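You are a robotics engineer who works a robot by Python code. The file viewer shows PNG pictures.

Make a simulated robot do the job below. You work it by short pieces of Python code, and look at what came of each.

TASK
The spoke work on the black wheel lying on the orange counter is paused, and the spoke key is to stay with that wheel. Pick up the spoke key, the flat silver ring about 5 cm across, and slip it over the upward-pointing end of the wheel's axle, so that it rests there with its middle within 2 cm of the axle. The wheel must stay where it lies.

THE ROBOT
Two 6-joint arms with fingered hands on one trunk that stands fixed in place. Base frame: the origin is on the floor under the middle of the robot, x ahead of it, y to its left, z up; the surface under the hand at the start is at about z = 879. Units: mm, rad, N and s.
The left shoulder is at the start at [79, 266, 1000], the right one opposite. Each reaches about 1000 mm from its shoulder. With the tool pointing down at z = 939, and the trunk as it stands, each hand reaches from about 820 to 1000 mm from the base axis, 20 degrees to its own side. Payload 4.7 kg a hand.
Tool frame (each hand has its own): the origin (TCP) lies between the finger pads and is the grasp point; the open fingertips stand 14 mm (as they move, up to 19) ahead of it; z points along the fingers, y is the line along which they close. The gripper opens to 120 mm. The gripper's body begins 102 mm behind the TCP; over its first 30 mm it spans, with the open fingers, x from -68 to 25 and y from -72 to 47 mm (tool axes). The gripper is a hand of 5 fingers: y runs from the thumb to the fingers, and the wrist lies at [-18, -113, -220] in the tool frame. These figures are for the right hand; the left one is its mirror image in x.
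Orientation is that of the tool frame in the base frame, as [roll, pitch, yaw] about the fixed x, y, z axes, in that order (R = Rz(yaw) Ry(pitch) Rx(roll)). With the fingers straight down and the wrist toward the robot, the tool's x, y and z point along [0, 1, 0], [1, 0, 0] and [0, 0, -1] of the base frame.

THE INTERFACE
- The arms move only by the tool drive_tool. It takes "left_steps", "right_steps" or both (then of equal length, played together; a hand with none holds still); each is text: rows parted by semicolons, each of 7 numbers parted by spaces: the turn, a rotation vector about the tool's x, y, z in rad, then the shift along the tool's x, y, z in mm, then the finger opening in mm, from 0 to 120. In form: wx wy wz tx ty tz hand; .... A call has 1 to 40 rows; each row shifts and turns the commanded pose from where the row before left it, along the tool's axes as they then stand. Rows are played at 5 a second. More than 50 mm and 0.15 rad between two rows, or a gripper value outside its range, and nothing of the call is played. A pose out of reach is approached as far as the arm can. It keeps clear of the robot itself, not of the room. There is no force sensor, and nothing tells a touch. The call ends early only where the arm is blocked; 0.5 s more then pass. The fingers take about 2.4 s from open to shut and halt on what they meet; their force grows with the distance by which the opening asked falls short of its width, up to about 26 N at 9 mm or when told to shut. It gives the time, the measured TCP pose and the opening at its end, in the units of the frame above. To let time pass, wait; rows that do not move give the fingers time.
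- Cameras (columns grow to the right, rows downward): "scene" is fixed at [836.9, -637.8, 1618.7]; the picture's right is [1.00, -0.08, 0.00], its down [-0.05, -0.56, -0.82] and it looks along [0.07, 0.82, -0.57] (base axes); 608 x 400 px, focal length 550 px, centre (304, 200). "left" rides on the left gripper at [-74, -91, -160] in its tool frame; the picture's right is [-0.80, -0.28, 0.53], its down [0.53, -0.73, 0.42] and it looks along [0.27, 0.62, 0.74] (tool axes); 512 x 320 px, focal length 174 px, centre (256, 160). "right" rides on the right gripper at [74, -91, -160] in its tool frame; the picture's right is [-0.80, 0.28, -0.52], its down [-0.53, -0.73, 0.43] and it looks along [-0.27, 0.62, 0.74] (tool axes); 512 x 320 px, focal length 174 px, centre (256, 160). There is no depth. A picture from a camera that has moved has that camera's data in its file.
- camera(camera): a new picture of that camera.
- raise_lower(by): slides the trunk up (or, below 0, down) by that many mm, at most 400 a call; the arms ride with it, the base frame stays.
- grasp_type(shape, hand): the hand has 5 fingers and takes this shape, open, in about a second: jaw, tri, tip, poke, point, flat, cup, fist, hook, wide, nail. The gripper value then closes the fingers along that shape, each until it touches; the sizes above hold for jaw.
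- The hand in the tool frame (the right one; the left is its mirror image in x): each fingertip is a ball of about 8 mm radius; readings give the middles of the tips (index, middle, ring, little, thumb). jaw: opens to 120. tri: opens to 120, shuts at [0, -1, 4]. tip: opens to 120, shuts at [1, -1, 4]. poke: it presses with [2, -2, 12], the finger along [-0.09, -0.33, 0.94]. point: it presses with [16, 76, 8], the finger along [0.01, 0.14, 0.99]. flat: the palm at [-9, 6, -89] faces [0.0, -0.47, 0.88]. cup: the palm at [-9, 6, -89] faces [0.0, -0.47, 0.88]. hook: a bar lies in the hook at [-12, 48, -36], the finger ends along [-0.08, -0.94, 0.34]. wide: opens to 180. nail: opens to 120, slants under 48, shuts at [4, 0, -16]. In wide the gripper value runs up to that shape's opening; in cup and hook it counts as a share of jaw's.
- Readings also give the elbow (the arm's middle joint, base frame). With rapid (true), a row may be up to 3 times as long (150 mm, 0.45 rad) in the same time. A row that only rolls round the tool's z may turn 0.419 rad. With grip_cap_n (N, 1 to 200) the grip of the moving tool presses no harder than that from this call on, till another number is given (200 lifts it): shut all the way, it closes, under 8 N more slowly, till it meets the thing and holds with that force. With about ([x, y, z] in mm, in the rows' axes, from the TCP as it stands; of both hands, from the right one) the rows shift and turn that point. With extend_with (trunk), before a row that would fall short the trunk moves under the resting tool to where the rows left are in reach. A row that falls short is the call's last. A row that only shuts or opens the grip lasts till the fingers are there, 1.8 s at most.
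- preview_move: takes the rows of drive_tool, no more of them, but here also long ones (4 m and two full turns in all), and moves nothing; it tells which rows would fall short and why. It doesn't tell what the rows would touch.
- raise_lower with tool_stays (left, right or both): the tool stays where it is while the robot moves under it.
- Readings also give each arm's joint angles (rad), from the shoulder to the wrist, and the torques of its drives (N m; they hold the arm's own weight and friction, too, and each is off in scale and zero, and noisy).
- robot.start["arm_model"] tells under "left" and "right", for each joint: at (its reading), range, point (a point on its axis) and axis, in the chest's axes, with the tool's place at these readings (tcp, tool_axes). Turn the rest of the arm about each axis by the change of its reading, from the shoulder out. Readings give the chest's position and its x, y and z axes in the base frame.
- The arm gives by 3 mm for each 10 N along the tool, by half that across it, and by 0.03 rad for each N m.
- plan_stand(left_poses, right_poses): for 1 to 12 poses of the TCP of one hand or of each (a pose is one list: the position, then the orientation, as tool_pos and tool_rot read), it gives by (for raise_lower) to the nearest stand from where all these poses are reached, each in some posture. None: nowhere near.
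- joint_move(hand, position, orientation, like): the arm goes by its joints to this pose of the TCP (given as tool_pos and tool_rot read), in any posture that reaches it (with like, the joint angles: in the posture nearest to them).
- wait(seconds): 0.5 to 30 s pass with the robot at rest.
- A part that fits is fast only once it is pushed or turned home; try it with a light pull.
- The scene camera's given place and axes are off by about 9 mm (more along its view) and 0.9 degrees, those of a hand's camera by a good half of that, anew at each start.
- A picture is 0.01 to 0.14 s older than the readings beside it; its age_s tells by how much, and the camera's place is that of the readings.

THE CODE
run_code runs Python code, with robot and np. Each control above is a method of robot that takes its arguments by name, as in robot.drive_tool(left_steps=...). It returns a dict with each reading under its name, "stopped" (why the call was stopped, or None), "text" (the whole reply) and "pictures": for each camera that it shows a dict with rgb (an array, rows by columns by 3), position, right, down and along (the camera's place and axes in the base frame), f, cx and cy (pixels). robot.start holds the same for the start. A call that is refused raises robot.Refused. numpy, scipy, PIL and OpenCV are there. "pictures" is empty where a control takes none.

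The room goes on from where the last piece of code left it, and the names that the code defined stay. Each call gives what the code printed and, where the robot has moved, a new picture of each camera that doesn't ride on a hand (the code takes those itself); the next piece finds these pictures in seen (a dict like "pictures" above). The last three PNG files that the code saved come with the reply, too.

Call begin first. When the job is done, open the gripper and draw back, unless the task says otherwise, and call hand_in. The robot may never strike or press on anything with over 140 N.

Request:
begin()

```text
The code runs in /workdir/runs/start0.
clock: 0.0
left_tool_pos: [449.2, 497.5, 1177.3]
left_tool_rot: [-3.14, 0.002, 1.574]
left_opening: 119.7
left_shape: jaw
left_fingertips: [[-6.5, 67.5, 4.5], [13.0, 67.6, 5.2], [33.1, 69.2, 0.2], [51.4, 66.5, -21.9], [-0.6, -68.9, 3.6]]
left_joint angles: [0.429, 2.335, 0.0, 1.766, 2.232, -1.213, 0.286]
left_joint torques: [7.14, 16.32, 1.08, -6.5, -0.41, 1.38, 0.05]
left_elbow: [30.2, 575.5, 1291.7]
right_tool_pos: [708.7, -20.4, 1308.8]
right_tool_rot: [-3.14, 0.003, 1.571]
right_opening: 119.6
right_shape: jaw
right_fingertips: [[7.1, 68.3, 3.6], [-13.3, 67.9, 4.9], [-33.3, 68.5, -0.6], [-51.1, 67.0, -21.4], [0.3, -69.0, 2.4]]
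right_joint angles: [2.143, 0.22, 0.0, 0.579, 0.257, -2.019, 0.38]
right_joint torques: [25.26, 12.92, 2.24, 6.27, -0.71, 1.61, -0.09]
right_elbow: [425.7, -146.1, 1269.7]
trunk travel left (down, up): [-475.0, 465.0]
chest position: [2.6, 2.5, 997.7]
chest axes: [[1.0, 0.0004, -0.0034], [-0.0004, 1.0, -0.0022], [0.0034, 0.0022, 1.0]]
at 0 s; pictures: scene
```

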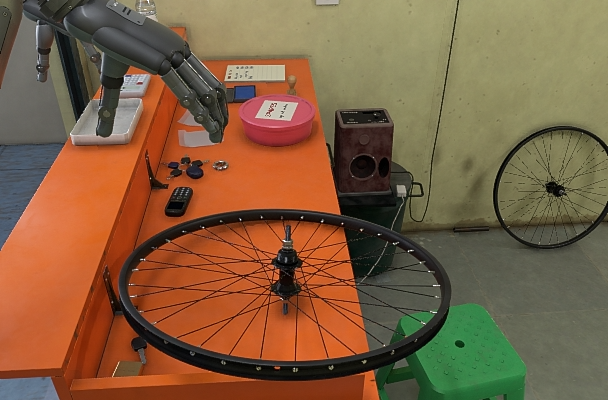

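```python
from PIL import Image
import json
print({k:(v if k not in('pictures','text','arm_model') else '...') for k,v in robot.start.items()})
print(robot.start['arm_model'])
def save(p,name,box=None,s=2):
    im=Image.fromarray(np.asarray(p['rgb']).astype(np.uint8))
    if box: im=im.crop(box)
    im=im.resize((int(im.width*s),int(im.height*s)),Image.LANCZOS); im.save(name)
sc=robot.camera(camera='scene')['pictures']['scene']
print({k:v for k,v in sc.items() if k!='rgb'})
save(sc,'s.png',(130,110,370,330),5)
r=robot.camera(camera='right')['pictures']['right']; save(r,'r.png',s=2.5)
l=robot.camera(camera='left')['pictures']['left']; save(l,'l.png',s=2.5)
print({k:v for k,v in r.items() if k!='rgb'})
print({k:v for k,v in l.items() if k!='rgb'})
```

```text
{'stopped': None, 'text': '...', 'clock': 0.0, 'left_tool_pos': [449.2, 497.5, 1177.3], 'left_tool_rot': [-3.14, 0.002, 1.574], 'left_opening': 119.7, 'left_shape': 'jaw', 'left_fingertips': [[-6.5, 67.5, 4.5], [13.0, 67.6, 5.2], [33.1, 69.2, 0.2], [51.4, 66.5, -21.9], [-0.6, -68.9, 3.6]], 'left_joint angles': [0.429, 2.335, 0.0, 1.766, 2.232, -1.213, 0.286], 'left_joint torques': [7.14, 16.32, 1.08, -6.5, -0.41, 1.38, 0.05], 'left_elbow': [30.2, 575.5, 1291.7], 'right_tool_pos': [708.7, -20.4, 1308.8], 'right_tool_rot': [-3.14, 0.003, 1.571], 'right_opening': 119.6, 'right_shape': 'jaw', 'right_fingertips': [[7.1, 68.3, 3.6], [-13.3, 67.9, 4.9], [-33.3, 68.5, -0.6], [-51.1, 67.0, -21.4], [0.3, -69.0, 2.4]], 'right_joint angles': [2.143, 0.22, 0.0, 0.579, 0.257, -2.019, 0.38], 'right_joint torques': [25.26, 12.92, 2.24, 6.27, -0.71, 1.61, -0.09], 'right_elbow': [425.7, -146.1, 1269.7], 'trunk travel left (down, up)': [-475.0, 465.0], 'chest position': [2.6, 2.5, 997.7], 'chest axes': [[1.0, 0.0004, -0.0034], [-0.0004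, 1.0, -0.0022], [0.0034, 0.0022, 1.0]], 'pictures': '...', 'arm_model': '...'}
{'left': {'at': [0.43005, 2.3356, 0.0, 1.76715, 2.23245, -1.213, 0.28588], 'range': [[-1.15192, 2.96706], [-0.40143, 2.56563], [0.0, 0.0], [0.03491, 2.51327], [-2.86234, 2.86234], [-2.00713, 2.00713], [-3.00197, 3.00197]], 'point': [[66.6, 189.1, 1.0], [75.9, 264.0, 3.1], [51.7, 357.8, 86.9], [24.5, 572.6, 295.5], [121.0, 567.5, 346.5], [326.5, 508.8, 405.5], [359.9, 509.0, 361.7]], 'axis': [[0.001, -0.9547, -0.2976], [0.9076, -0.1241, 0.4011], [0.0, 0.0, 0.0], [0.3749, 0.6697, -0.641], [-0.927, 0.2645, -0.2658], [-0.2237, -0.959, -0.1742], [-0.6065, -0.0029, 0.7951]], 'slides': [False, False, False, False, False, False, False], 'tcp': [441.2, 491.8, 185.8], 'tool_axes': [[-0.0005, 1.0, 0.0033], [1.0, 0.0005, 0.0059], [0.0059, 0.0033, -1.0]]}, 'right': {'at': [2.14239, 0.21974, 0.0, 0.57927, 0.25604, -2.01935, 0.37996], 'range': [[-1.15192, 2.96706], [-0.40143, 2.56563], [0.0, 0.0], [0.03491, 2.51327], [-2.86234, 2.86234], [-2.00713, 2.00713], [-3.00197, 3.00197]], 'point': [[66.6, -193.5, 0.1], [85.2, -258.9, 32.9], [192.4, -228.9, 96.3], [424.8, -150.7, 270.2], [496.4, -118.6, 346.3], [585.6, -45.1, 535.5], [618.9, -44.9, 491.8]], 'axis': [[-0.001, -0.956, 0.2934], [0.5438, -0.2468, -0.8021], [0.0, 0.0, 0.0], [0.0662, -0.9402, 0.3341], [0.4024, 0.3316, 0.8533], [0.2952, -0.9293, 0.2219], [0.6063, 0.0027, -0.7952]], 'slides': [False, False, False, False, False, False, False], 'tcp': [700.3, -26.5, 315.9], 'tool_axes': [[-0.0003, 1.0, 0.0032], [1.0, 0.0003, 0.0057], [0.0057, 0.0032, -1.0]]}}
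{'position': array([ 836.9, -637.8, 1618.7]), 'right': array([ 0.9964, -0.0846,  0.    ]), 'down': array([-0.048 , -0.5648, -0.8238]), 'along': array([ 0.0697,  0.8208, -0.5669]), 'f': 549.5, 'cx': 304.0, 'cy': 200.0, 'age_s': 0.069}
{'position': array([ 619. ,   53.3, 1468. ]), 'right': array([ 0.2797, -0.8027,  0.5267]), 'down': array([-0.7323, -0.5332, -0.4237]), 'along': array([ 0.6209, -0.2671, -0.737 ]), 'f': 173.8, 'cx': 256.0, 'cy': 160.0, 'age_s': 0.029}
{'position': array([ 359. ,  423.9, 1337.8]), 'right': array([-0.2793, -0.8045, -0.5242]), 'down': array([-0.7339,  0.5309, -0.4238]), 'along': array([ 0.6192,  0.2664, -0.7387]), 'f': 173.8, 'cx': 256.0, 'cy': 160.0, 'age_s': 0.044}
at 0 s; pictures: s.png, r.png, l.png
```

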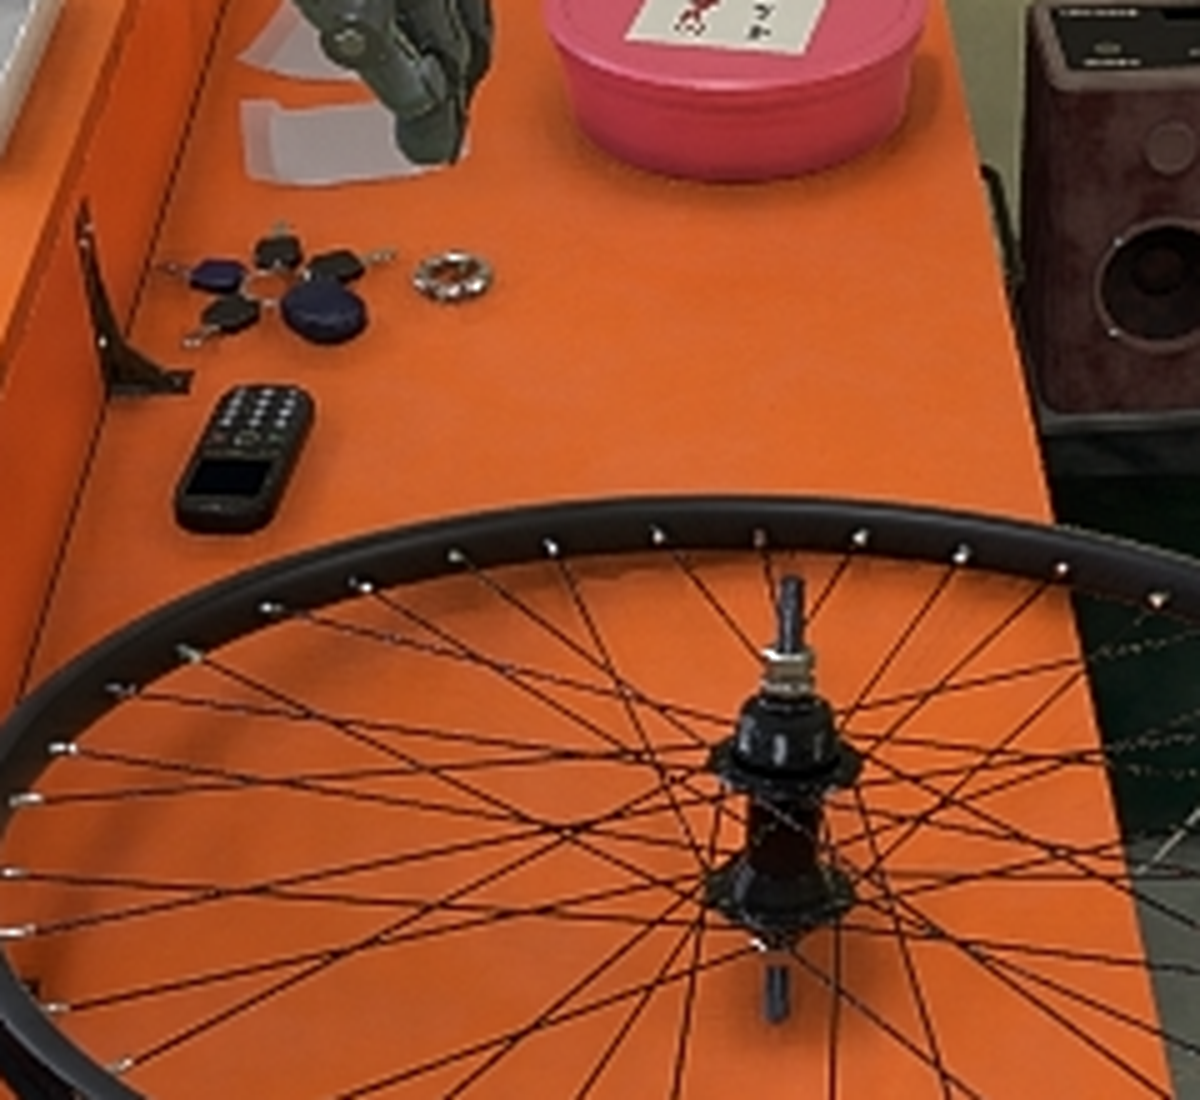

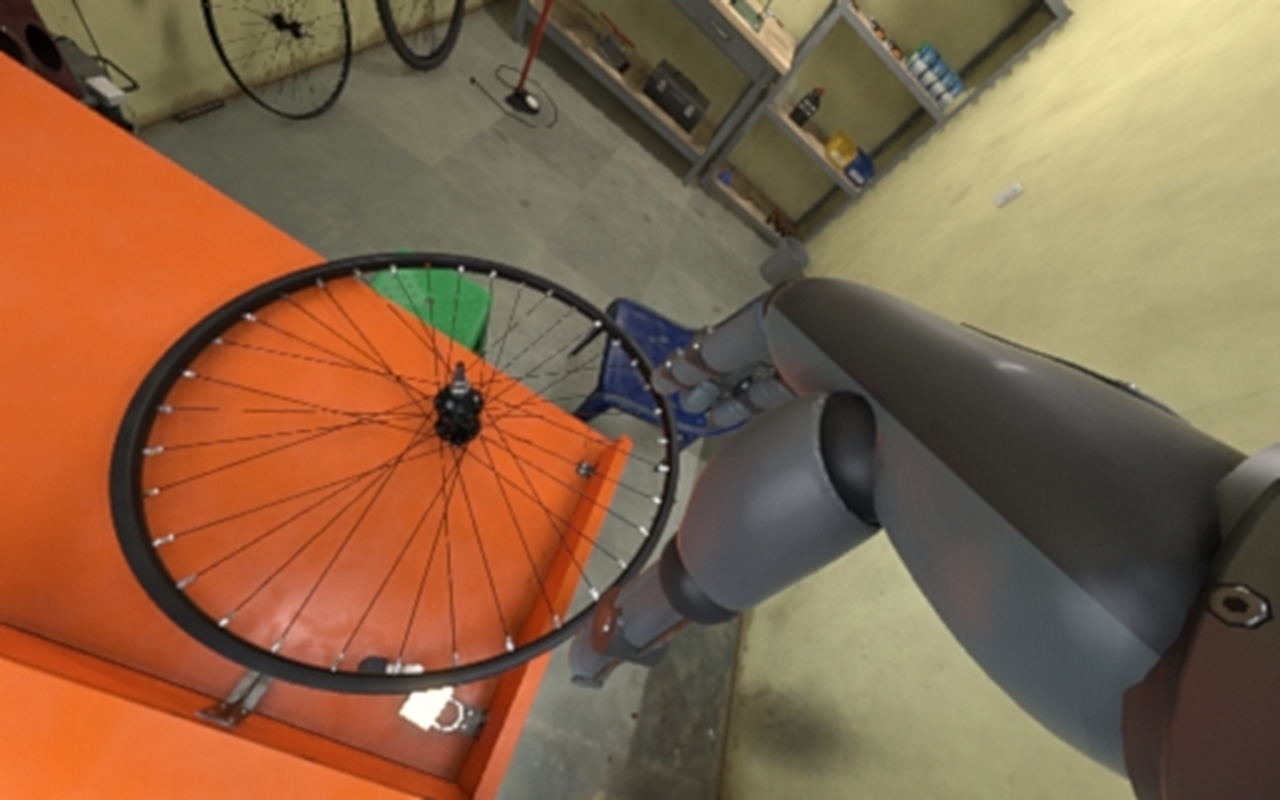

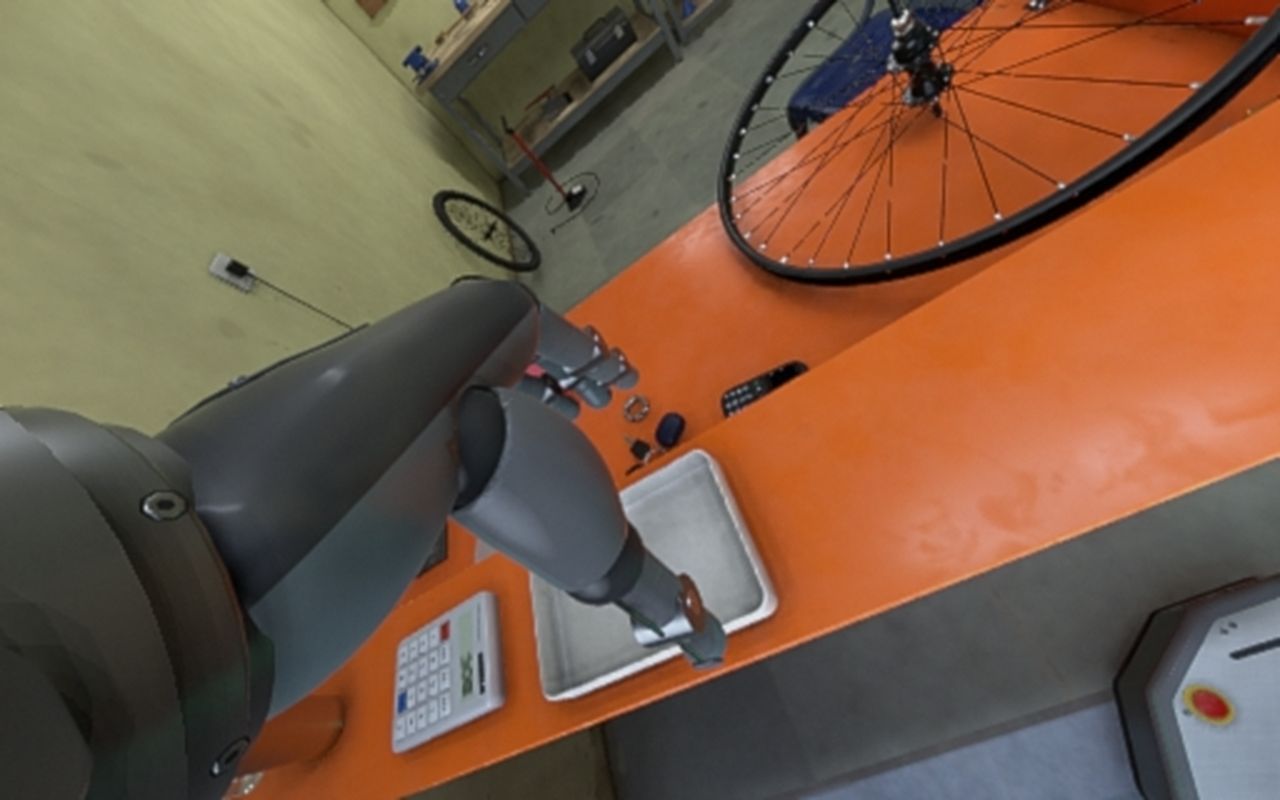

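```python
def ray(p,u,v):
    d=np.array(p['along'])+np.array(p['right'])*(u-p['cx'])/p['f']+np.array(p['down'])*(v-p['cy'])/p['f']
    return np.array(p['position'],float),d/np.linalg.norm(d)
def tri(*obs):
    A=np.zeros((3,3));b=np.zeros(3);rs=[ray(*o) for o in obs]
    for o,d in rs:
        M=np.eye(3)-np.outer(d,d);A+=M;b+=M@o
    x=np.linalg.solve(A,b)
    return x.round(1),[round(float(np.linalg.norm(np.cross(x-o,d))),1) for o,d in rs]
def onz(p,u,v,z):
    o,d=ray(p,u,v);return (o+d*(z-o[2])/d[2]).round(1)
def proj(p,x):
    d=np.array(x)-p['position'];a=d@p['along']
    return np.array([p['cx']+p['f']*(d@p['right'])/a,p['cy']+p['f']*(d@p['down'])/a]).round(1)
sc0,l0,r0=sc,l,r
print('ring',tri((sc,220.6,165.2),(l,254.4,163.2)))
print('axle top',tri((sc,288.4,225.4),(r,184,145.6)))
print('axle bot',tri((sc,285.2,314),(l,375.2,45.2)))
print('tray corner',tri((sc,129,140),(l,280.5,181)))
save(l,'l.png',(215,120,340,215),10)
save(r,'r.png',(150,120,230,200),10)
save(sc,'s.png',None,2.5)
```

```text
ring (array([726. , 594.9, 889.4]), [0.6, 0.6])
axle top (array([ 872.8,  102.6, 1056.3]), [0.6, 0.6])
axle bot (array([864.2,  69.5, 882.2]), [2.2, 2.2])
tray corner (array([ 535.4,  501.5, 1023.1]), [2.5, 2.5])
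at 0 s; pictures: l.png, r.png, s.png
```

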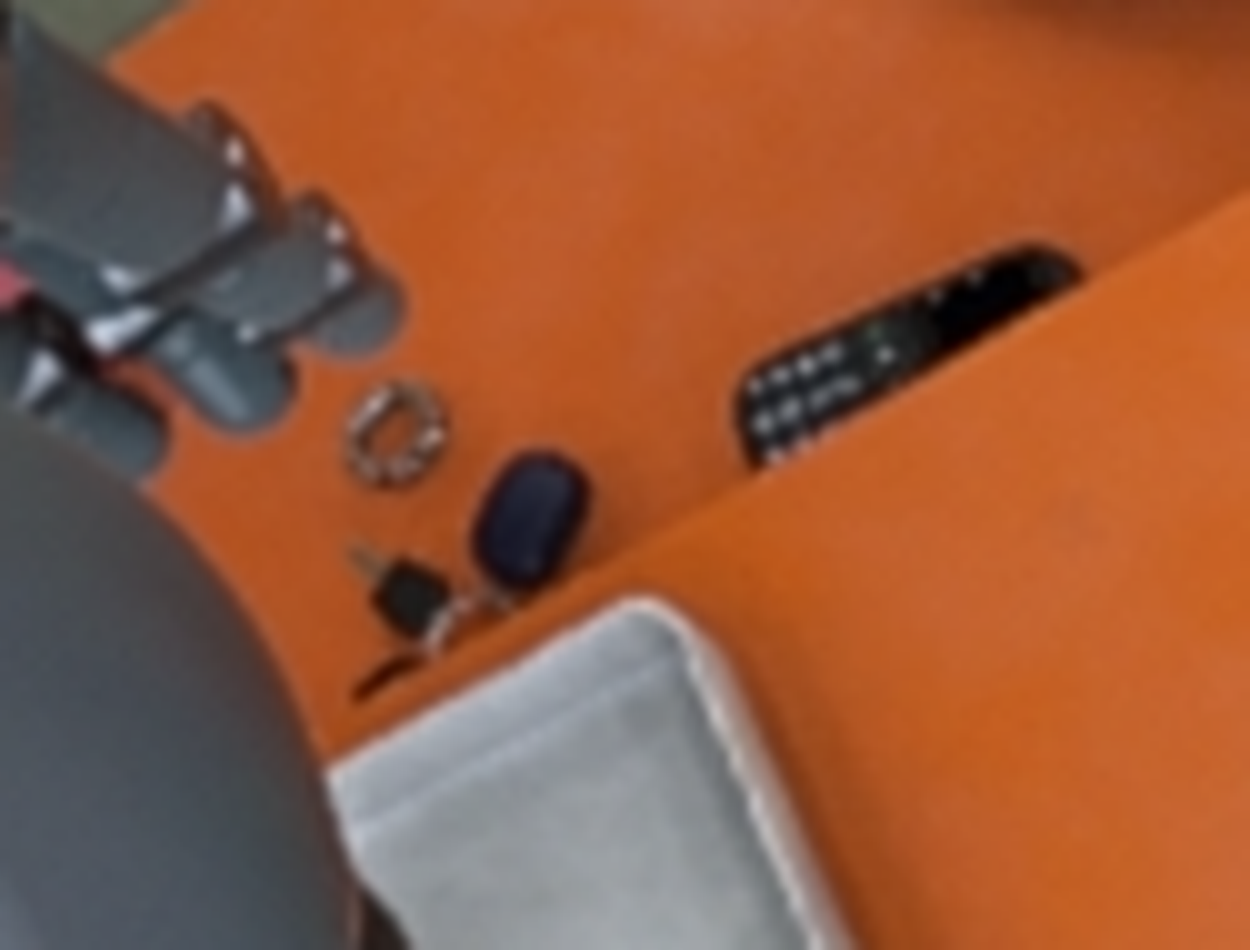

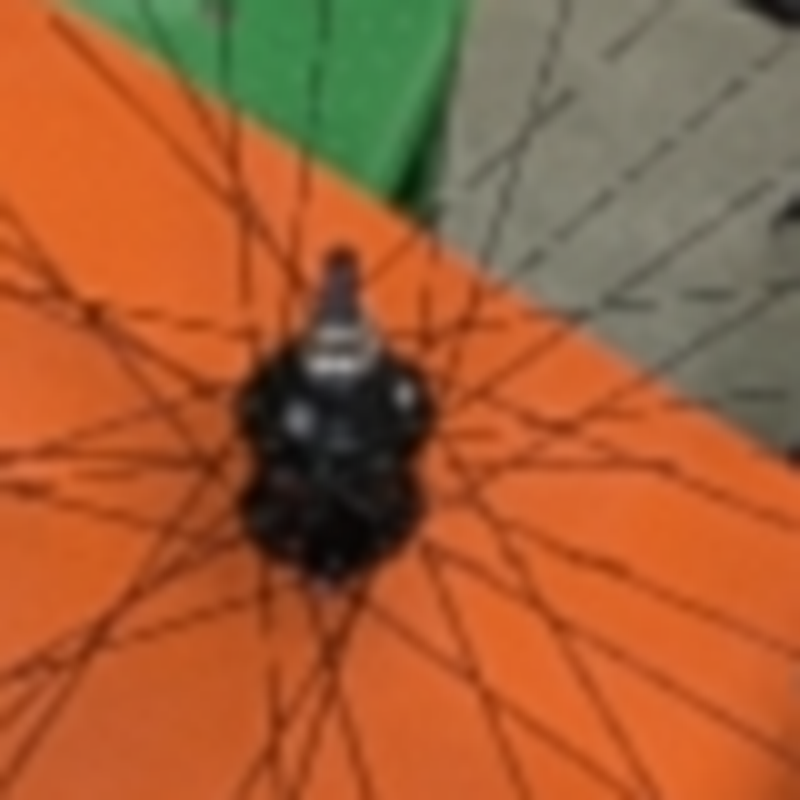

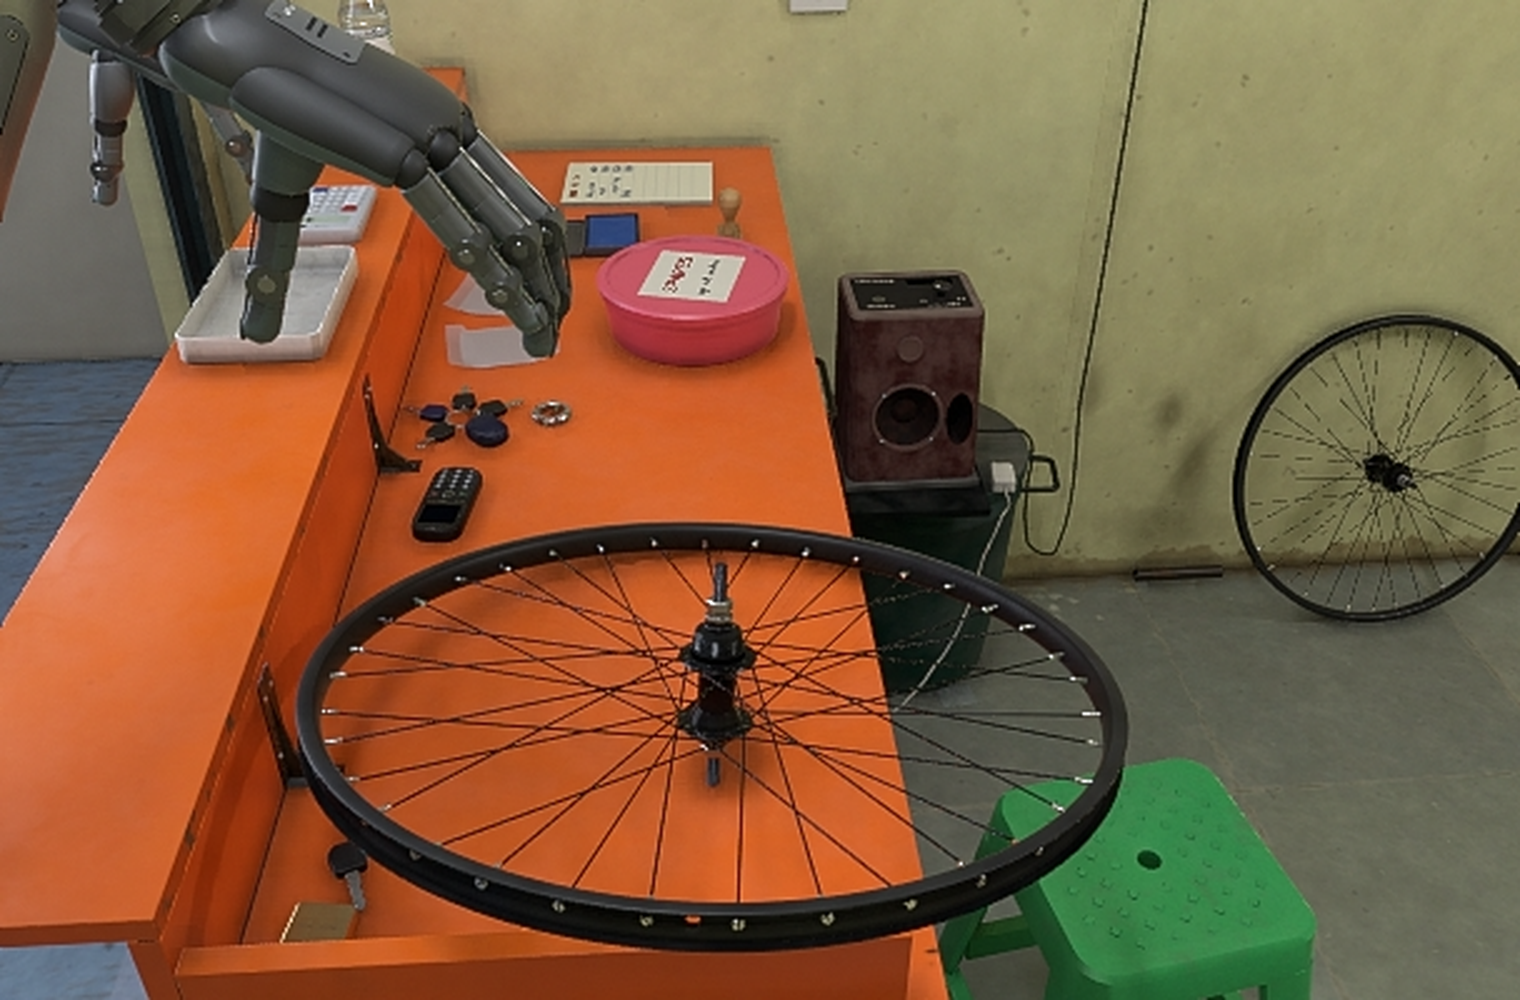

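```python
from scipy.spatial.transform import Rotation as Ro
def RM(rpy): return Ro.from_euler('xyz',rpy).as_matrix()
def RPY(R): return Ro.from_matrix(R).as_euler('xyz').round(4).tolist()
def down(yaw_deg=0): return Ro.from_euler('z',yaw_deg,degrees=True).as_matrix()@np.array([[0,1,0],[1,0,0],[0,0,-1.]])
for nm,px in dict(fob=(195,172),fobR=(203,172),keytip=(208,161.3),keyhead=(197,163.5),phone=(187,188),pinkfront=(277,146),paper=(222,145),rimfar=(280,217),edge=(329,150),wallfoot=(152,186)).items():
    print(nm,onz(sc0,*px,885))
print('ring',onz(sc0,220.6,165.2,885),onz(l0,254.4,163.2,885))
for yaw in (-30,0,20,40,60):
    o=RPY(down(yaw))
    P=[[726,595,885]+o,[726,595,1000]+o]
    print(yaw,robot.plan_stand(left_poses=P)['text'])
for yaw in (-40,-20,0,20):
    o=RPY(down(yaw))
    P=[[873,103,1020]+o,[873,103,1120]+o]
    print(yaw,robot.plan_stand(left_poses=P)['text'])
```

```text
fob [661.5 573.1 885. ]
fobR [681.8 571.4 885. ]
keytip [691.3 624.3 885. ]
keyhead [663.4 615.3 885. ]
phone [647.9 499.9 885. ]
pinkfront [875.3 691.6 885. ]
paper [724.5 710.1 885. ]
rimfar [867.5 361.7 885. ]
edge [1015.   657.3  885. ]
wallfoot [561.8 516.1 885. ]
ring [725.  601.5 885. ] [730.3 597.  885. ]
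-30 by: 100.0
0 by: 100.0
20 by: 100.0
40 by: 100.0
60 by: 200.0
-40 by: None
-20 by: 300.0
0 by: 300.0
20 by: 300.0
at 0 s; pictures: scene
```

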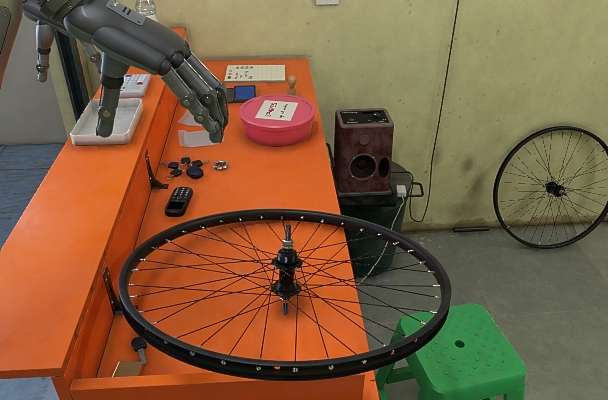

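```python
for y1,y2 in ((0,0),(20,0),(-20,0),(40,20)):
    o=RPY(down(y1));o2=RPY(down(y2))
    P=[[726,595,880]+o,[726,595,1000]+o,[726,595,1150]+o,[873,103,1010]+o2,[873,103,1120]+o2]
    print(y1,y2,robot.plan_stand(left_poses=P)['text'])
st=robot.raise_lower(by=300)
print(st['text'])
```

```text
0 0 by: 200.0
20 0 by: 200.0
-20 0 by: 200.0
40 20 by: 300.0
clock: 4.2
left_tool_pos: [450.3, 497.7, 1477.9]
left_tool_rot: [-3.14, 0.002, 1.574]
left_opening: 119.7
left_shape: jaw
left_fingertips: [[-6.5, 67.5, 4.5], [13.0, 67.6, 5.2], [33.1, 69.2, 0.2], [51.4, 66.5, -21.9], [-0.6, -68.9, 3.6]]
left_joint angles: [0.435, 2.332, 0.0, 1.773, 2.227, -1.216, 0.293]
left_joint torques: [7.66, 16.66, 0.95, -6.6, -0.27, 1.3, 0.05]
left_elbow: [28.5, 577.4, 1589.1]
right_tool_pos: [708.8, -20.2, 1608.9]
right_tool_rot: [-3.14, 0.003, 1.571]
right_opening: 119.9
right_shape: jaw
right_fingertips: [[7.1, 68.3, 3.6], [-13.3, 67.9, 4.9], [-33.3, 68.5, -0.6], [-51.1, 67.0, -21.4], [0.3, -69.0, 2.4]]
right_joint angles: [2.14, 0.218, 0.0, 0.588, 0.255, -2.025, 0.38]
right_joint torques: [25.47, 12.98, 2.11, 5.54, -0.65, 1.69, -0.18]
right_elbow: [428.3, -150.0, 1568.7]
trunk travel left (down, up): [-775.0, 165.0]
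chest position: [4.4, 3.0, 1298.4]
chest axes: [[1.0, 0.0, -0.0034], [0.0, 1.0, -0.0023], [0.0034, 0.0023, 1.0]]
at 4 s; pictures: scene
```

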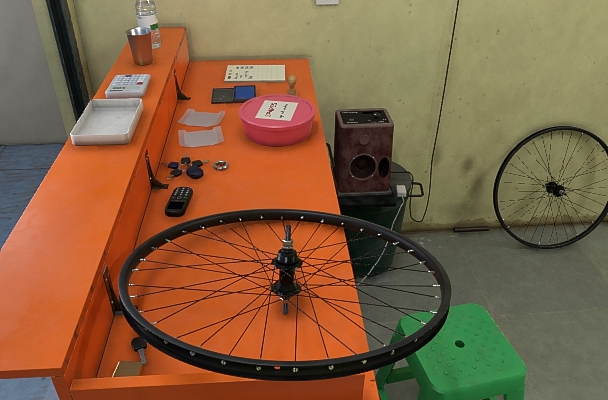

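```python
state=st
def pose(h,s=None):
    s=s or state
    return np.array(s[h+'_tool_pos'],float),RM(s[h+'_tool_rot'])
CMD={'left':pose('left'),'right':pose('right')}
OPEN={'left':120,'right':120}
def rows_to(p0,R0,p1,R1,op,step=30,astep=0.1):
    rv=Ro.from_matrix(R0.T@R1).as_rotvec()
    n=int(max(1,np.ceil(np.linalg.norm(p1-p0)/step),np.ceil(np.linalg.norm(rv)/astep)))
    rows=[];R=R0.copy();d=(p1-p0)/n
    for i in range(n):
        t=R.T@d; rows.append(list(rv/n)+list(t)+[op]); R=R@Ro.from_rotvec(rv/n).as_matrix()
    return rows
def fmt(rows): return '; '.join(' '.join('%.5f'%x for x in r) for r in rows)
def path(h,wps,op=None,step=30,astep=0.1):
    p,R=CMD[h];rows=[]
    op=OPEN[h] if op is None else op
    for (p1,R1) in wps:
        p1=np.array(p1,float);R1=R if R1 is None else R1
        rows+=rows_to(p,R,p1,R1,op,step,astep);p,R=p1,R1
    return rows,p,R
def prev(h,wps,**k):
    rows,p,R=path(h,wps,**k);print(len(rows),robot.preview_move(**{h+'_steps':fmt(rows)})['text'])
def brief(s,h):
    print('t',s['clock'],'stopped',s['stopped'],h,s[h+'_tool_pos'],s[h+'_tool_rot'],'open',s[h+'_opening'],'\n q',s[h+'_joint angles'],'tq',s[h+'_joint torques'],'elbow',s[h+'_elbow'],'\n tips',s[h+'_fingertips'])
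def go(h,wps,op=None,step=30,astep=0.1,**k):
    global state
    rows,p,R=path(h,wps,op,step,astep)
    if op is not None: OPEN[h]=op
    s=robot.drive_tool(**{h+'_steps':fmt(rows)},**k);state=s
    pm,Rm=pose(h)
    err=np.linalg.norm(pm-p)
    brief(s,h);print(' err',(pm-p).round(1),'rot err',Ro.from_matrix(Rm@R.T).as_rotvec().round(4))
    if s['stopped'] or err>8:
        print('!!!',s['text']);CMD[h]=(pm,Rm)
    else: CMD[h]=(p,R)
    return s
prev('left',[((700,590,1300),down(0)),((726,595,1050),None),((726,595,885),None)],step=50)
prev('left',[((700,590,1300),down(0)),((726,595,1150),None),((873,103,1150),None),((873,103,1010),None)],step=50)
prev('right',[((650,-300,1500),down(0)),((680,-200,1250),None)],step=50)
```

```text
17 left hand would fall short: row 5, 6, 7, 10, 11, 12, 13, 14, 15, 16, 17 (row 5: joint 2 at its end (1 is at the shoulder); short by 16.0 mm and 0.0 rad; another posture of the arm reaches the last pose; with extend_with the robot looks for a place from which the rows are in reach)
left fingertips at the last pose, as now bent (base frame): [[792.0, 586.0, 883.0], [792.0, 606.0, 882.0], [794.0, 626.0, 887.0], [792.0, 644.0, 909.0], [655.0, 594.0, 884.0]]
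25 left hand would fall short: row 5, 6, 7, 10, 11, 12, 13, 14, 15, 16, 17, 18, 19, 20, 21, 22, 23, 24, 25 (row 5: joint 2 at its end (1 is at the shoulder); short by 16.0 mm and 0.0 rad; another posture of the arm reaches the last pose; with extend_with the robot looks for a place from which the rows are in reach)
left fingertips at the last pose, as now bent (base frame): [[938.0, 94.0, 1007.0], [938.0, 114.0, 1006.0], [939.0, 134.0, 1011.0], [937.0, 152.0, 1033.0], [801.0, 101.0, 1008.0]]
13 right hand would fall short: row 1, 2, 3, 4, 5, 6, 7, 8, 9, 10, 11, 12, 13 (row 1: joint 5 at its end (1 is at the shoulder); short by 41.0 mm and 0.0 rad; the last pose is in reach with the trunk moved by -450.0 mm; with extend_with the robot looks for a place from which the rows are in reach)
right fingertips at the last pose, as now bent (base frame): [[747.0, -194.0, 1246.0], [747.0, -214.0, 1245.0], [748.0, -234.0, 1250.0], [746.0, -252.0, 1272.0], [610.0, -201.0, 1247.0]]
at 4 s; pictures: scene
```

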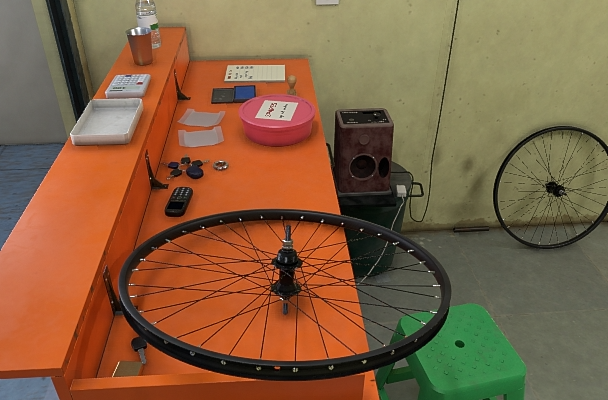

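```python
from scipy.optimize import least_squares
AM=robot.start['arm_model']
def fk(h,q,chest=None,full=False):
    m=AM[h];R=np.eye(3);t=np.zeros(3);pts=[]
    for i in range(7):
        a=np.array(m['axis'][i]);p=np.array(m['point'][i])
        pts.append(R@p+t)
        if i==2: continue
        Ri=Ro.from_rotvec(a/np.linalg.norm(a)*(q[i]-m['at'][i])).as_matrix()
        t=t+R@(p-Ri@p);R=R@Ri
    P=R@np.array(m['tcp'])+t;RR=R@np.array(m['tool_axes']).T
    c=np.array(state['chest position']) if chest is None else np.array(chest);C=np.array(state['chest axes']).T
    if full: return C@P+c,C@RR,[(C@x+c).round() for x in pts]
    return C@P+c,C@RR
for h in ('left','right'):
    p,R=fk(h,state[h+'_joint angles']);print(p,RPY(R),pose(h)[0])
IDX=[0,1,3,4,5,6]
def ik1(h,p,R,q0,chest=None):
    rg=np.array(AM[h]['range'])[IDX]
    def f(x):
        q=np.zeros(7);q[IDX]=x;pp,RR=fk(h,q,chest)
        return np.r_[pp-p,300*Ro.from_matrix(RR@R.T).as_rotvec()]
    x0=np.clip(np.array(q0)[IDX],rg[:,0]+1e-4,rg[:,1]-1e-4)
    s=least_squares(f,x0,bounds=(rg[:,0],rg[:,1]),max_nfev=60)
    q=np.zeros(7);q[IDX]=s.x
    return q,np.linalg.norm(s.fun)
def ikall(h,p,R,chest=None,n=25):
    rg=np.array(AM[h]['range']);rng=np.random.default_rng(0);S=[]
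    for i in range(n):
        q,e=ik1(h,np.array(p,float),R,rng.uniform(rg[:,0],rg[:,1]+1e-9),chest)
        if e<1 and not any(np.abs(q-s).max()<0.05 for s in S): S.append(q)
    return S
import time;t0=time.time()
for nm,p in (('ring',(726,595,885)),('above',(726,595,1120)),('axabove',(873,103,1120)),('ax',(873,103,1020))):
    for q in ikall('left',p,down(0)):
        pts=fk('left',q,full=True)[2]
        print(nm,q.round(2),'elbow',pts[3],'wrist',pts[5])
print(time.time()-t0)
```

```text
[ 445.30308098  494.60283473 1480.44544822] [3.1401, -0.0014, 1.5723] [ 450.3  497.7 1477.9]
[ 704.63051573  -22.02136294 1611.77789596] [3.1387, 0.0015, 1.5725] [ 708.8  -20.2 1608.9]
ring [ 0.51  0.79  0.    1.18 -2.32  1.14  3.  ] elbow [ 294.  551. 1062.] wrist [ 613.  614. 1105.]
ring [ 0.51  0.79  0.    1.18  0.81 -1.14 -0.13] elbow [ 294.  551. 1061.] wrist [ 613.  613. 1105.]
above [ 0.74  1.    0.    1.35  0.94 -1.51  0.02] elbow [ 330.  594. 1176.] wrist [ 613.  613. 1340.]
axabove [ 1.21  0.09  0.    1.07  0.06 -1.59  0.29] elbow [ 494.  213. 1173.] wrist [ 760.  121. 1340.]
ax [ 1.08  0.04  0.    1.04  0.   -1.43  0.28] elbow [ 469.  210. 1117.] wrist [ 760.  121. 1240.]
6.841716289520264
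at 4 s; pictures: none, as the robot has not moved
```

```python
sc=robot.camera(camera='scene')['pictures']['scene'];sc1=sc
l=robot.camera(camera='left')['pictures']['left'];l1=l
r=robot.camera(camera='right')['pictures']['right'];r1=r
save(l,'l.png',s=2.5);save(r,'r.png',s=2.5);save(sc,'s.png',(40,0,340,220),4)
for dz in (0,80,160):
  c=np.array(state['chest position'])+[0,0,dz]
  for yaw in (-30,0,30):
    for nm,p in (('ring',(726,595,885)),('ax',(873,103,1020)),('axup',(873,103,1100))):
        q,e=ik1('left',np.array(p,float),down(yaw),[.6,.7,0,1.1,.7,-1.2,0],c)
        pts=fk('left',q,c,full=True)[2]
        print(dz,yaw,nm,round(e,1),q.round(2),'elbow',pts[3],pts[4],'wrist',pts[5])
```

```text
0 -30 ring 0.0 [ 0.64  0.81  0.    0.88  1.18 -1.24 -0.89] elbow [ 331.  550. 1097.] [ 426.  601. 1083.] wrist [ 637.  667. 1105.]
0 -30 ax 0.0 [ 1.1   0.14  0.    0.94  0.41 -1.37 -0.25] elbow [ 481.  245. 1135.] [ 588.  226. 1149.] wrist [ 784.  175. 1240.]
0 -30 axup 0.0 [ 1.2   0.17  0.    0.97  0.44 -1.49 -0.21] elbow [ 498.  248. 1177.] [ 602.  228. 1205.] wrist [ 784.  175. 1320.]
0 0 ring 0.0 [ 0.51  0.79  0.    1.18  0.81 -1.14 -0.13] elbow [ 294.  551. 1061.] [ 397.  586. 1059.] wrist [ 613.  613. 1105.]
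0 0 ax 0.0 [ 1.08  0.04  0.    1.04  0.   -1.43  0.28] elbow [ 469.  210. 1117.] [ 573.  182. 1138.] wrist [ 760.  121. 1240.]
0 0 axup 0.0 [ 1.18  0.08  0.    1.07  0.04 -1.56  0.29] elbow [ 489.  213. 1160.] [ 589.  184. 1194.] wrist [ 760.  121. 1320.]
0 30 ring 0.0 [ 0.5   0.71  0.    1.31  0.37 -1.28  0.5 ] elbow [ 299.  526. 1039.] [ 406.  549. 1044.] wrist [ 619.  554. 1105.]
0 30 ax 0.0 [ 1.15 -0.03  0.    0.9  -0.32 -1.54  0.8 ] elbow [ 473.  170. 1141.] [ 576.  136. 1153.] wrist [ 766.   62. 1240.]
0 30 axup 0.0 [ 1.25  0.    0.    0.93 -0.28 -1.66  0.77] elbow [ 490.  172. 1183.] [ 590.  137. 1208.] wrist [ 766.   62. 1320.]
80 -30 ring 0.0 [ 0.66  0.74  0.    0.63  1.2  -1.11 -1.09] elbow [ 348.  523. 1165.] [ 434.  581. 1128.] wrist [ 637.  667. 1105.]
80 -30 ax 0.0 [ 1.04  0.11  0.    0.84  0.39 -1.21 -0.31] elbow [ 467.  240. 1187.] [ 575.  223. 1183.] wrist [ 784.  175. 1240.]
80 -30 axup 0.0 [ 1.1   0.14  0.    0.94  0.41 -1.37 -0.25] elbow [ 481.  245. 1215.] [ 588.  226. 1229.] wrist [ 784.  175. 1320.]
80 0 ring 0.0 [ 0.5   0.71  0.    1.02  0.8  -0.98 -0.25] elbow [ 297.  526. 1117.] [ 396.  567. 1096.] wrist [ 613.  613. 1105.]
80 0 ax 0.0 [ 1.    0.01  0.    0.95 -0.03 -1.27  0.29] elbow [ 452.  207. 1167.] [ 558.  181. 1170.] wrist [ 760.  121. 1240.]
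80 0 axup 0.0 [ 1.08  0.04  0.    1.04  0.   -1.43  0.28] elbow [ 469.  210. 1197.] [ 573.  182. 1218.] wrist [ 760.  121. 1320.]
80 30 ring 0.0 [ 0.48  0.63  0.    1.15  0.32 -1.1   0.47] elbow [ 296.  502. 1094.] [ 400.  531. 1080.] wrist [ 619.  554. 1105.]
80 30 ax 0.0 [ 1.08 -0.06  0.    0.79 -0.36 -1.38  0.86] elbow [ 459.  168. 1194.] [ 563.  135. 1188.] wrist [ 766.   62. 1240.]
80 30 axup 0.0 [ 1.15 -0.03  0.    0.9  -0.32 -1.54  0.8 ] elbow [ 473.  170. 1221.] [ 576.  136. 1233.] wrist [ 766.   62. 1320.]
160 -30 ring 11.5 [ 0.79  0.67  0.    0.17  1.31 -0.94 -1.45] elbow [ 393.  488. 1264.] [ 455.  549. 1198.] wrist [ 627.  658. 1110.]
160 -30 ax 0.0 [ 1.02  0.08  0.    0.64  0.41 -1.   -0.39] elbow [ 462.  233. 1259.] [ 566.  218. 1231.] wrist [ 784.  175. 1240.]
160 -30 axup 0.0 [ 1.04  0.11  0.    0.84  0.39 -1.21 -0.31] elbow [ 467.  240. 1267.] [ 575.  223. 1263.] wrist [ 784.  175. 1320.]
160 0 ring 0.0 [ 0.54  0.63  0.    0.74  0.85 -0.79 -0.44] elbow [ 317.  497. 1188.] [ 405.  545. 1143.] wrist [ 613.  613. 1105.]
160 0 ax 0.0 [ 0.96 -0.    0.    0.78 -0.06 -1.07  0.3 ] elbow [ 442.  203. 1234.] [ 547.  179. 1214.] wrist [ 760.  121. 1240.]
160 0 axup 0.0 [ 1.    0.01  0.    0.95 -0.03 -1.27  0.29] elbow [ 452.  207. 1247.] [ 558.  181. 1250.] wrist [ 760.  121. 1320.]
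160 30 ring 0.0 [ 0.49  0.56  0.    0.92  0.27 -0.88  0.43] elbow [ 306.  475. 1162.] [ 402.  511. 1125.] wrist [ 619.  554. 1105.]
160 30 ax 0.0 [ 1.07 -0.07  0.    0.57 -0.4  -1.17  0.96] elbow [ 456.  164. 1270.] [ 556.  133. 1239.] wrist [ 766.   62. 1240.]
160 30 axup 0.0 [ 1.08 -0.06  0.    0.79 -0.36 -1.38  0.86] elbow [ 459.  168. 1274.] [ 563.  135. 1268.] wrist [ 766.   62. 1320.]
at 4 s; pictures: l.png, r.png, s.png
```

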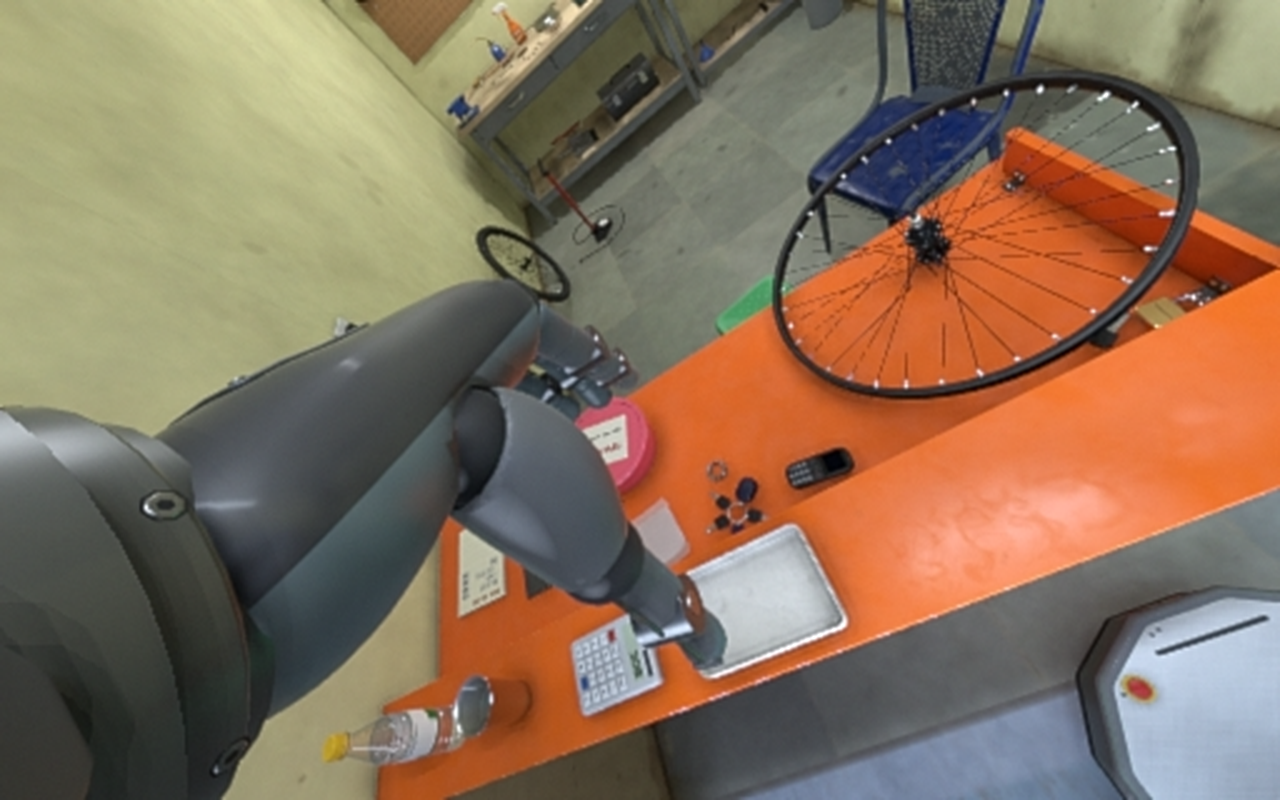

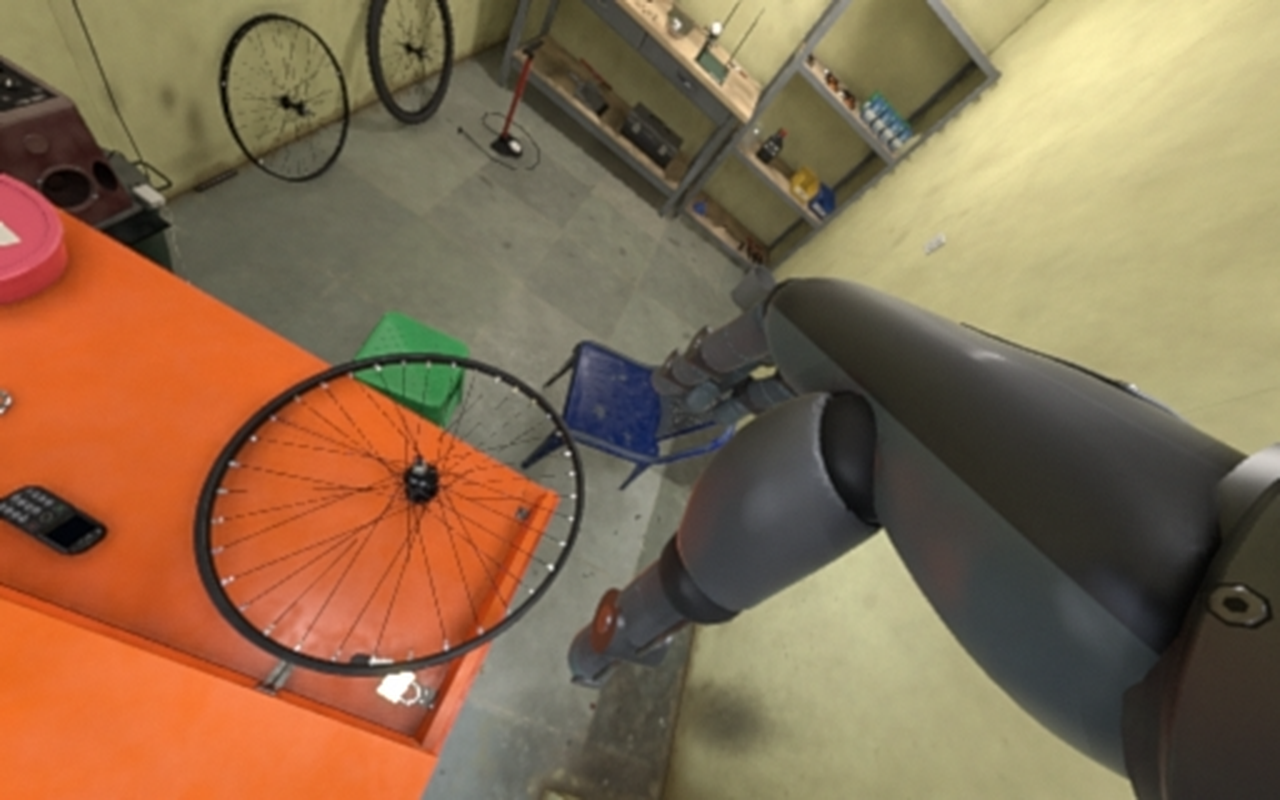

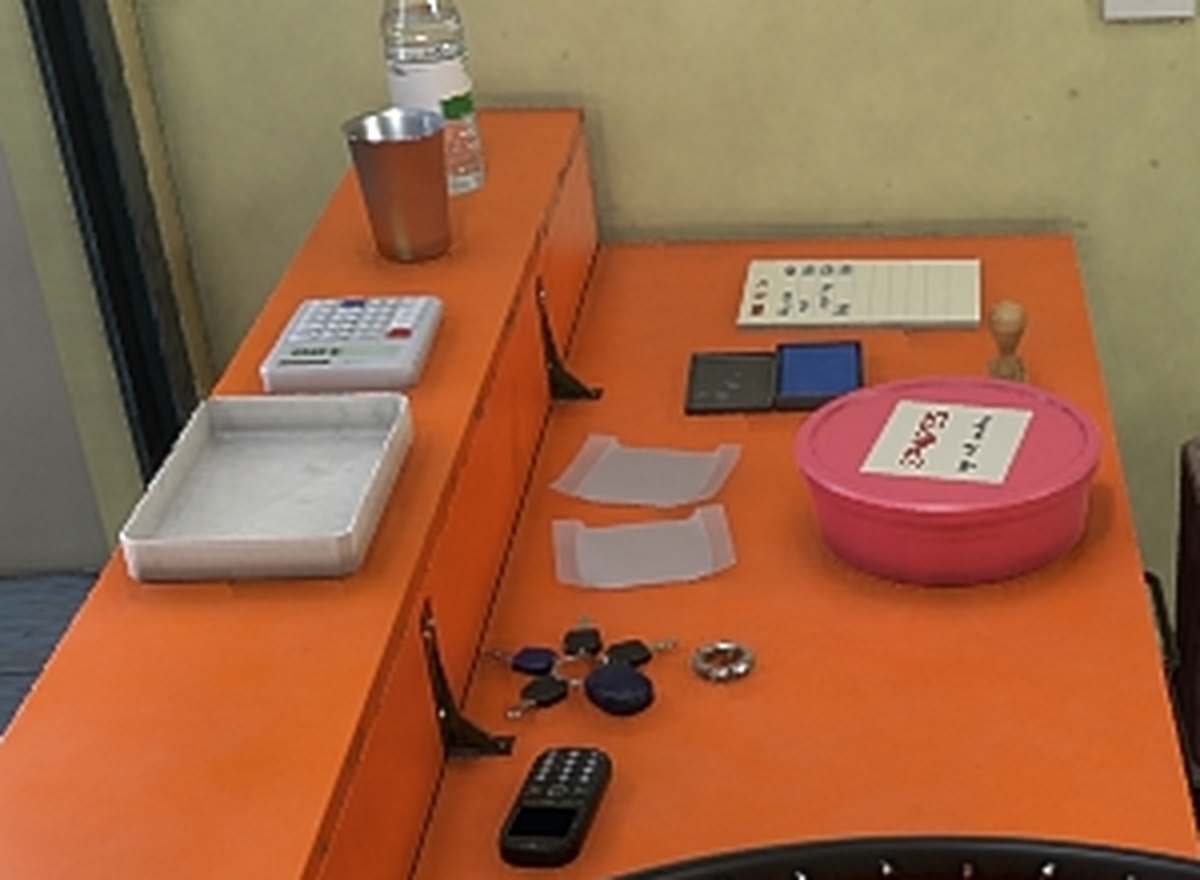

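```python
print('tray near R',tri((sc1,129.5,133.8),(l1,318.5,209.5),(l0,280,180)))
print('tray near L',tri((sc1,70.5,134.5),(l1,338.5,249.5),(l0,310.5,243)))
print('ring',tri((sc1,220.7,165.4),(l1,286.8,188),(l0,254.6,163.4)))
print('cup top',tri((sc1,139,31.5),(l1,189.6,282.4)))
print('bottle cap',tri((sc1,146,0),(l1,134,299)))
print('axle top',tri((sc1,288.4,225.4),(r0,184,145.3),(r1,167.5,182.5),(l1,366,86.5)))
state=robot.raise_lower(by=140);print(state['text'])
CMD={'left':pose('left'),'right':pose('right')}
for nm,p in (('hi',(680,560,1400)),('hi',(700,560,1300)),('above',(726,595,1120)),('ring',(726,595,885))):
    for q in ikall('left',p,down(0),n=12):
        pts=fk('left',q,full=True)[2]
        print(nm,q.round(2),'elbow',pts[3],'wrist',pts[5])
```

```text
tray near R (array([ 536.3,  498.6, 1036.7]), [2.0, 2.8, 3.4])
tray near L (array([ 410.2,  498. , 1042.4]), [1.0, 4.4, 3.6])
ring (array([729. , 595.4, 889.6]), [3.4, 6.1, 2.8])
cup top (array([ 489.7, 1018.7, 1109.5]), [2.2, 2.2])
bottle cap (array([ 495.6, 1235.3, 1159.6]), [21.0, 21.0])
axle top (array([ 874.5,  106.7, 1046.7]), [5.6, 4.7, 6.3, 11.4])
clock: 6.6
left_tool_pos: [451.3, 498.5, 1617.2]
left_tool_rot: [-3.14, 0.002, 1.574]
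left_opening: 119.7
left_shape: jaw
left_fingertips: [[-6.5, 67.5, 4.5], [13.0, 67.6, 5.2], [33.1, 69.2, 0.2], [51.4, 66.5, -21.9], [-0.6, -68.9, 3.6]]
left_joint angles: [0.438, 2.33, 0.0, 1.772, 2.227, -1.22, 0.293]
left_joint torques: [7.89, 16.67, 0.93, -6.54, -0.27, 1.25, 0.03]
left_elbow: [29.3, 576.3, 1729.8]
right_tool_pos: [712.2, -19.7, 1748.4]
right_tool_rot: [-3.14, 0.003, 1.571]
right_opening: 119.9
right_shape: jaw
right_fingertips: [[7.1, 68.3, 3.6], [-13.3, 67.9, 4.9], [-33.3, 68.5, -0.6], [-51.1, 67.0, -21.4], [0.3, -69.0, 2.4]]
right_joint angles: [2.138, 0.22, 0.0, 0.592, 0.257, -2.028, 0.38]
right_joint torques: [25.52, 13.53, 2.48, 5.83, -0.61, 1.51, -0.17]
right_elbow: [430.4, -151.8, 1704.1]
trunk travel left (down, up): [-915.0, 25.0]
chest position: [5.4, 2.8, 1438.1]
chest axes: [[1.0, 0.0, -0.0038], [0.0, 1.0, -0.0024], [0.0038, 0.0024, 1.0]]
hi [ 0.9   1.12  0.    1.51 -2.09  1.76 -2.96] elbow [ 337.  610. 1389.] wrist [ 567.  578. 1620.]
hi [ 0.9   1.12  0.    1.51  1.05 -1.76  0.19] elbow [ 337.  610. 1389.] wrist [ 567.  578. 1620.]
hi [ 0.74  1.04  0.    1.52 -2.16  1.61 -2.98] elbow [ 323.  604. 1327.] wrist [ 587.  578. 1520.]
hi [ 0.74  1.04  0.    1.52  0.98 -1.61  0.16] elbow [ 323.  603. 1327.] wrist [ 587.  578. 1520.]
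above [ 0.57  0.89  0.    1.31  0.86 -1.3  -0.04] elbow [ 302.  576. 1242.] wrist [ 613.  613. 1340.]
ring [ 0.52  0.65  0.    0.83 -2.31  0.85  2.76] elbow [ 309.  506. 1167.] wrist [ 613.  613. 1105.]
ring [ 0.52  0.65  0.    0.83  0.83 -0.85 -0.38] elbow [ 309.  506. 1167.] wrist [ 613.  613. 1105.]
at 7 s; pictures: scene
```

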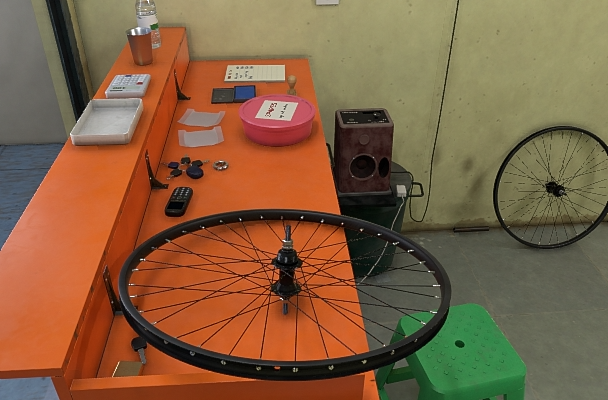

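```python
state=robot.joint_move(hand='left',position=[700,560,1300],orientation=RPY(down(0)),like=[0.74,1.04,0,1.52,0.98,-1.61,0.16])
brief(state,'left');print(state['chest position'])
CMD['left']=(np.array([700,560,1300.]),down(0))
prev('left',[((726,595,1050),None),((726,595,880),None)],step=50)
prev('left',[((726,595,1150),None),((873,103,1150),None),((873,103,1010),None)],step=50)
l=robot.camera(camera='left')['pictures']['left'];l2=l;save(l,'l.png',s=2.5)
```

```text
t 12.3 stopped None left [700.3, 559.9, 1300.4] [-3.139, 0.005, 1.569] open 119.7 
 q [0.737, 1.051, 0.0, 1.539, 0.991, -1.618, 0.175] tq [23.95, 19.17, 0.87, 3.74, -0.31, 1.31, 0.08] elbow [320.1, 604.3, 1329.4] 
 tips [[-6.5, 67.5, 4.5], [13.0, 67.6, 5.2], [33.1, 69.2, 0.2], [51.4, 66.5, -21.9], [-0.6, -68.9, 3.6]]
[6.2, 3.9, 1438.0]
10 every row is in reach
left fingertips at the last pose, as now bent (base frame): [[794.0, 588.0, 876.0], [794.0, 608.0, 875.0], [795.0, 628.0, 880.0], [793.0, 646.0, 902.0], [657.0, 595.0, 877.0]]
18 every row is in reach
left fingertips at the last pose, as now bent (base frame): [[941.0, 97.0, 1006.0], [941.0, 117.0, 1005.0], [942.0, 137.0, 1010.0], [940.0, 155.0, 1032.0], [804.0, 104.0, 1007.0]]
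at 12 s; pictures: scene, l.png
```

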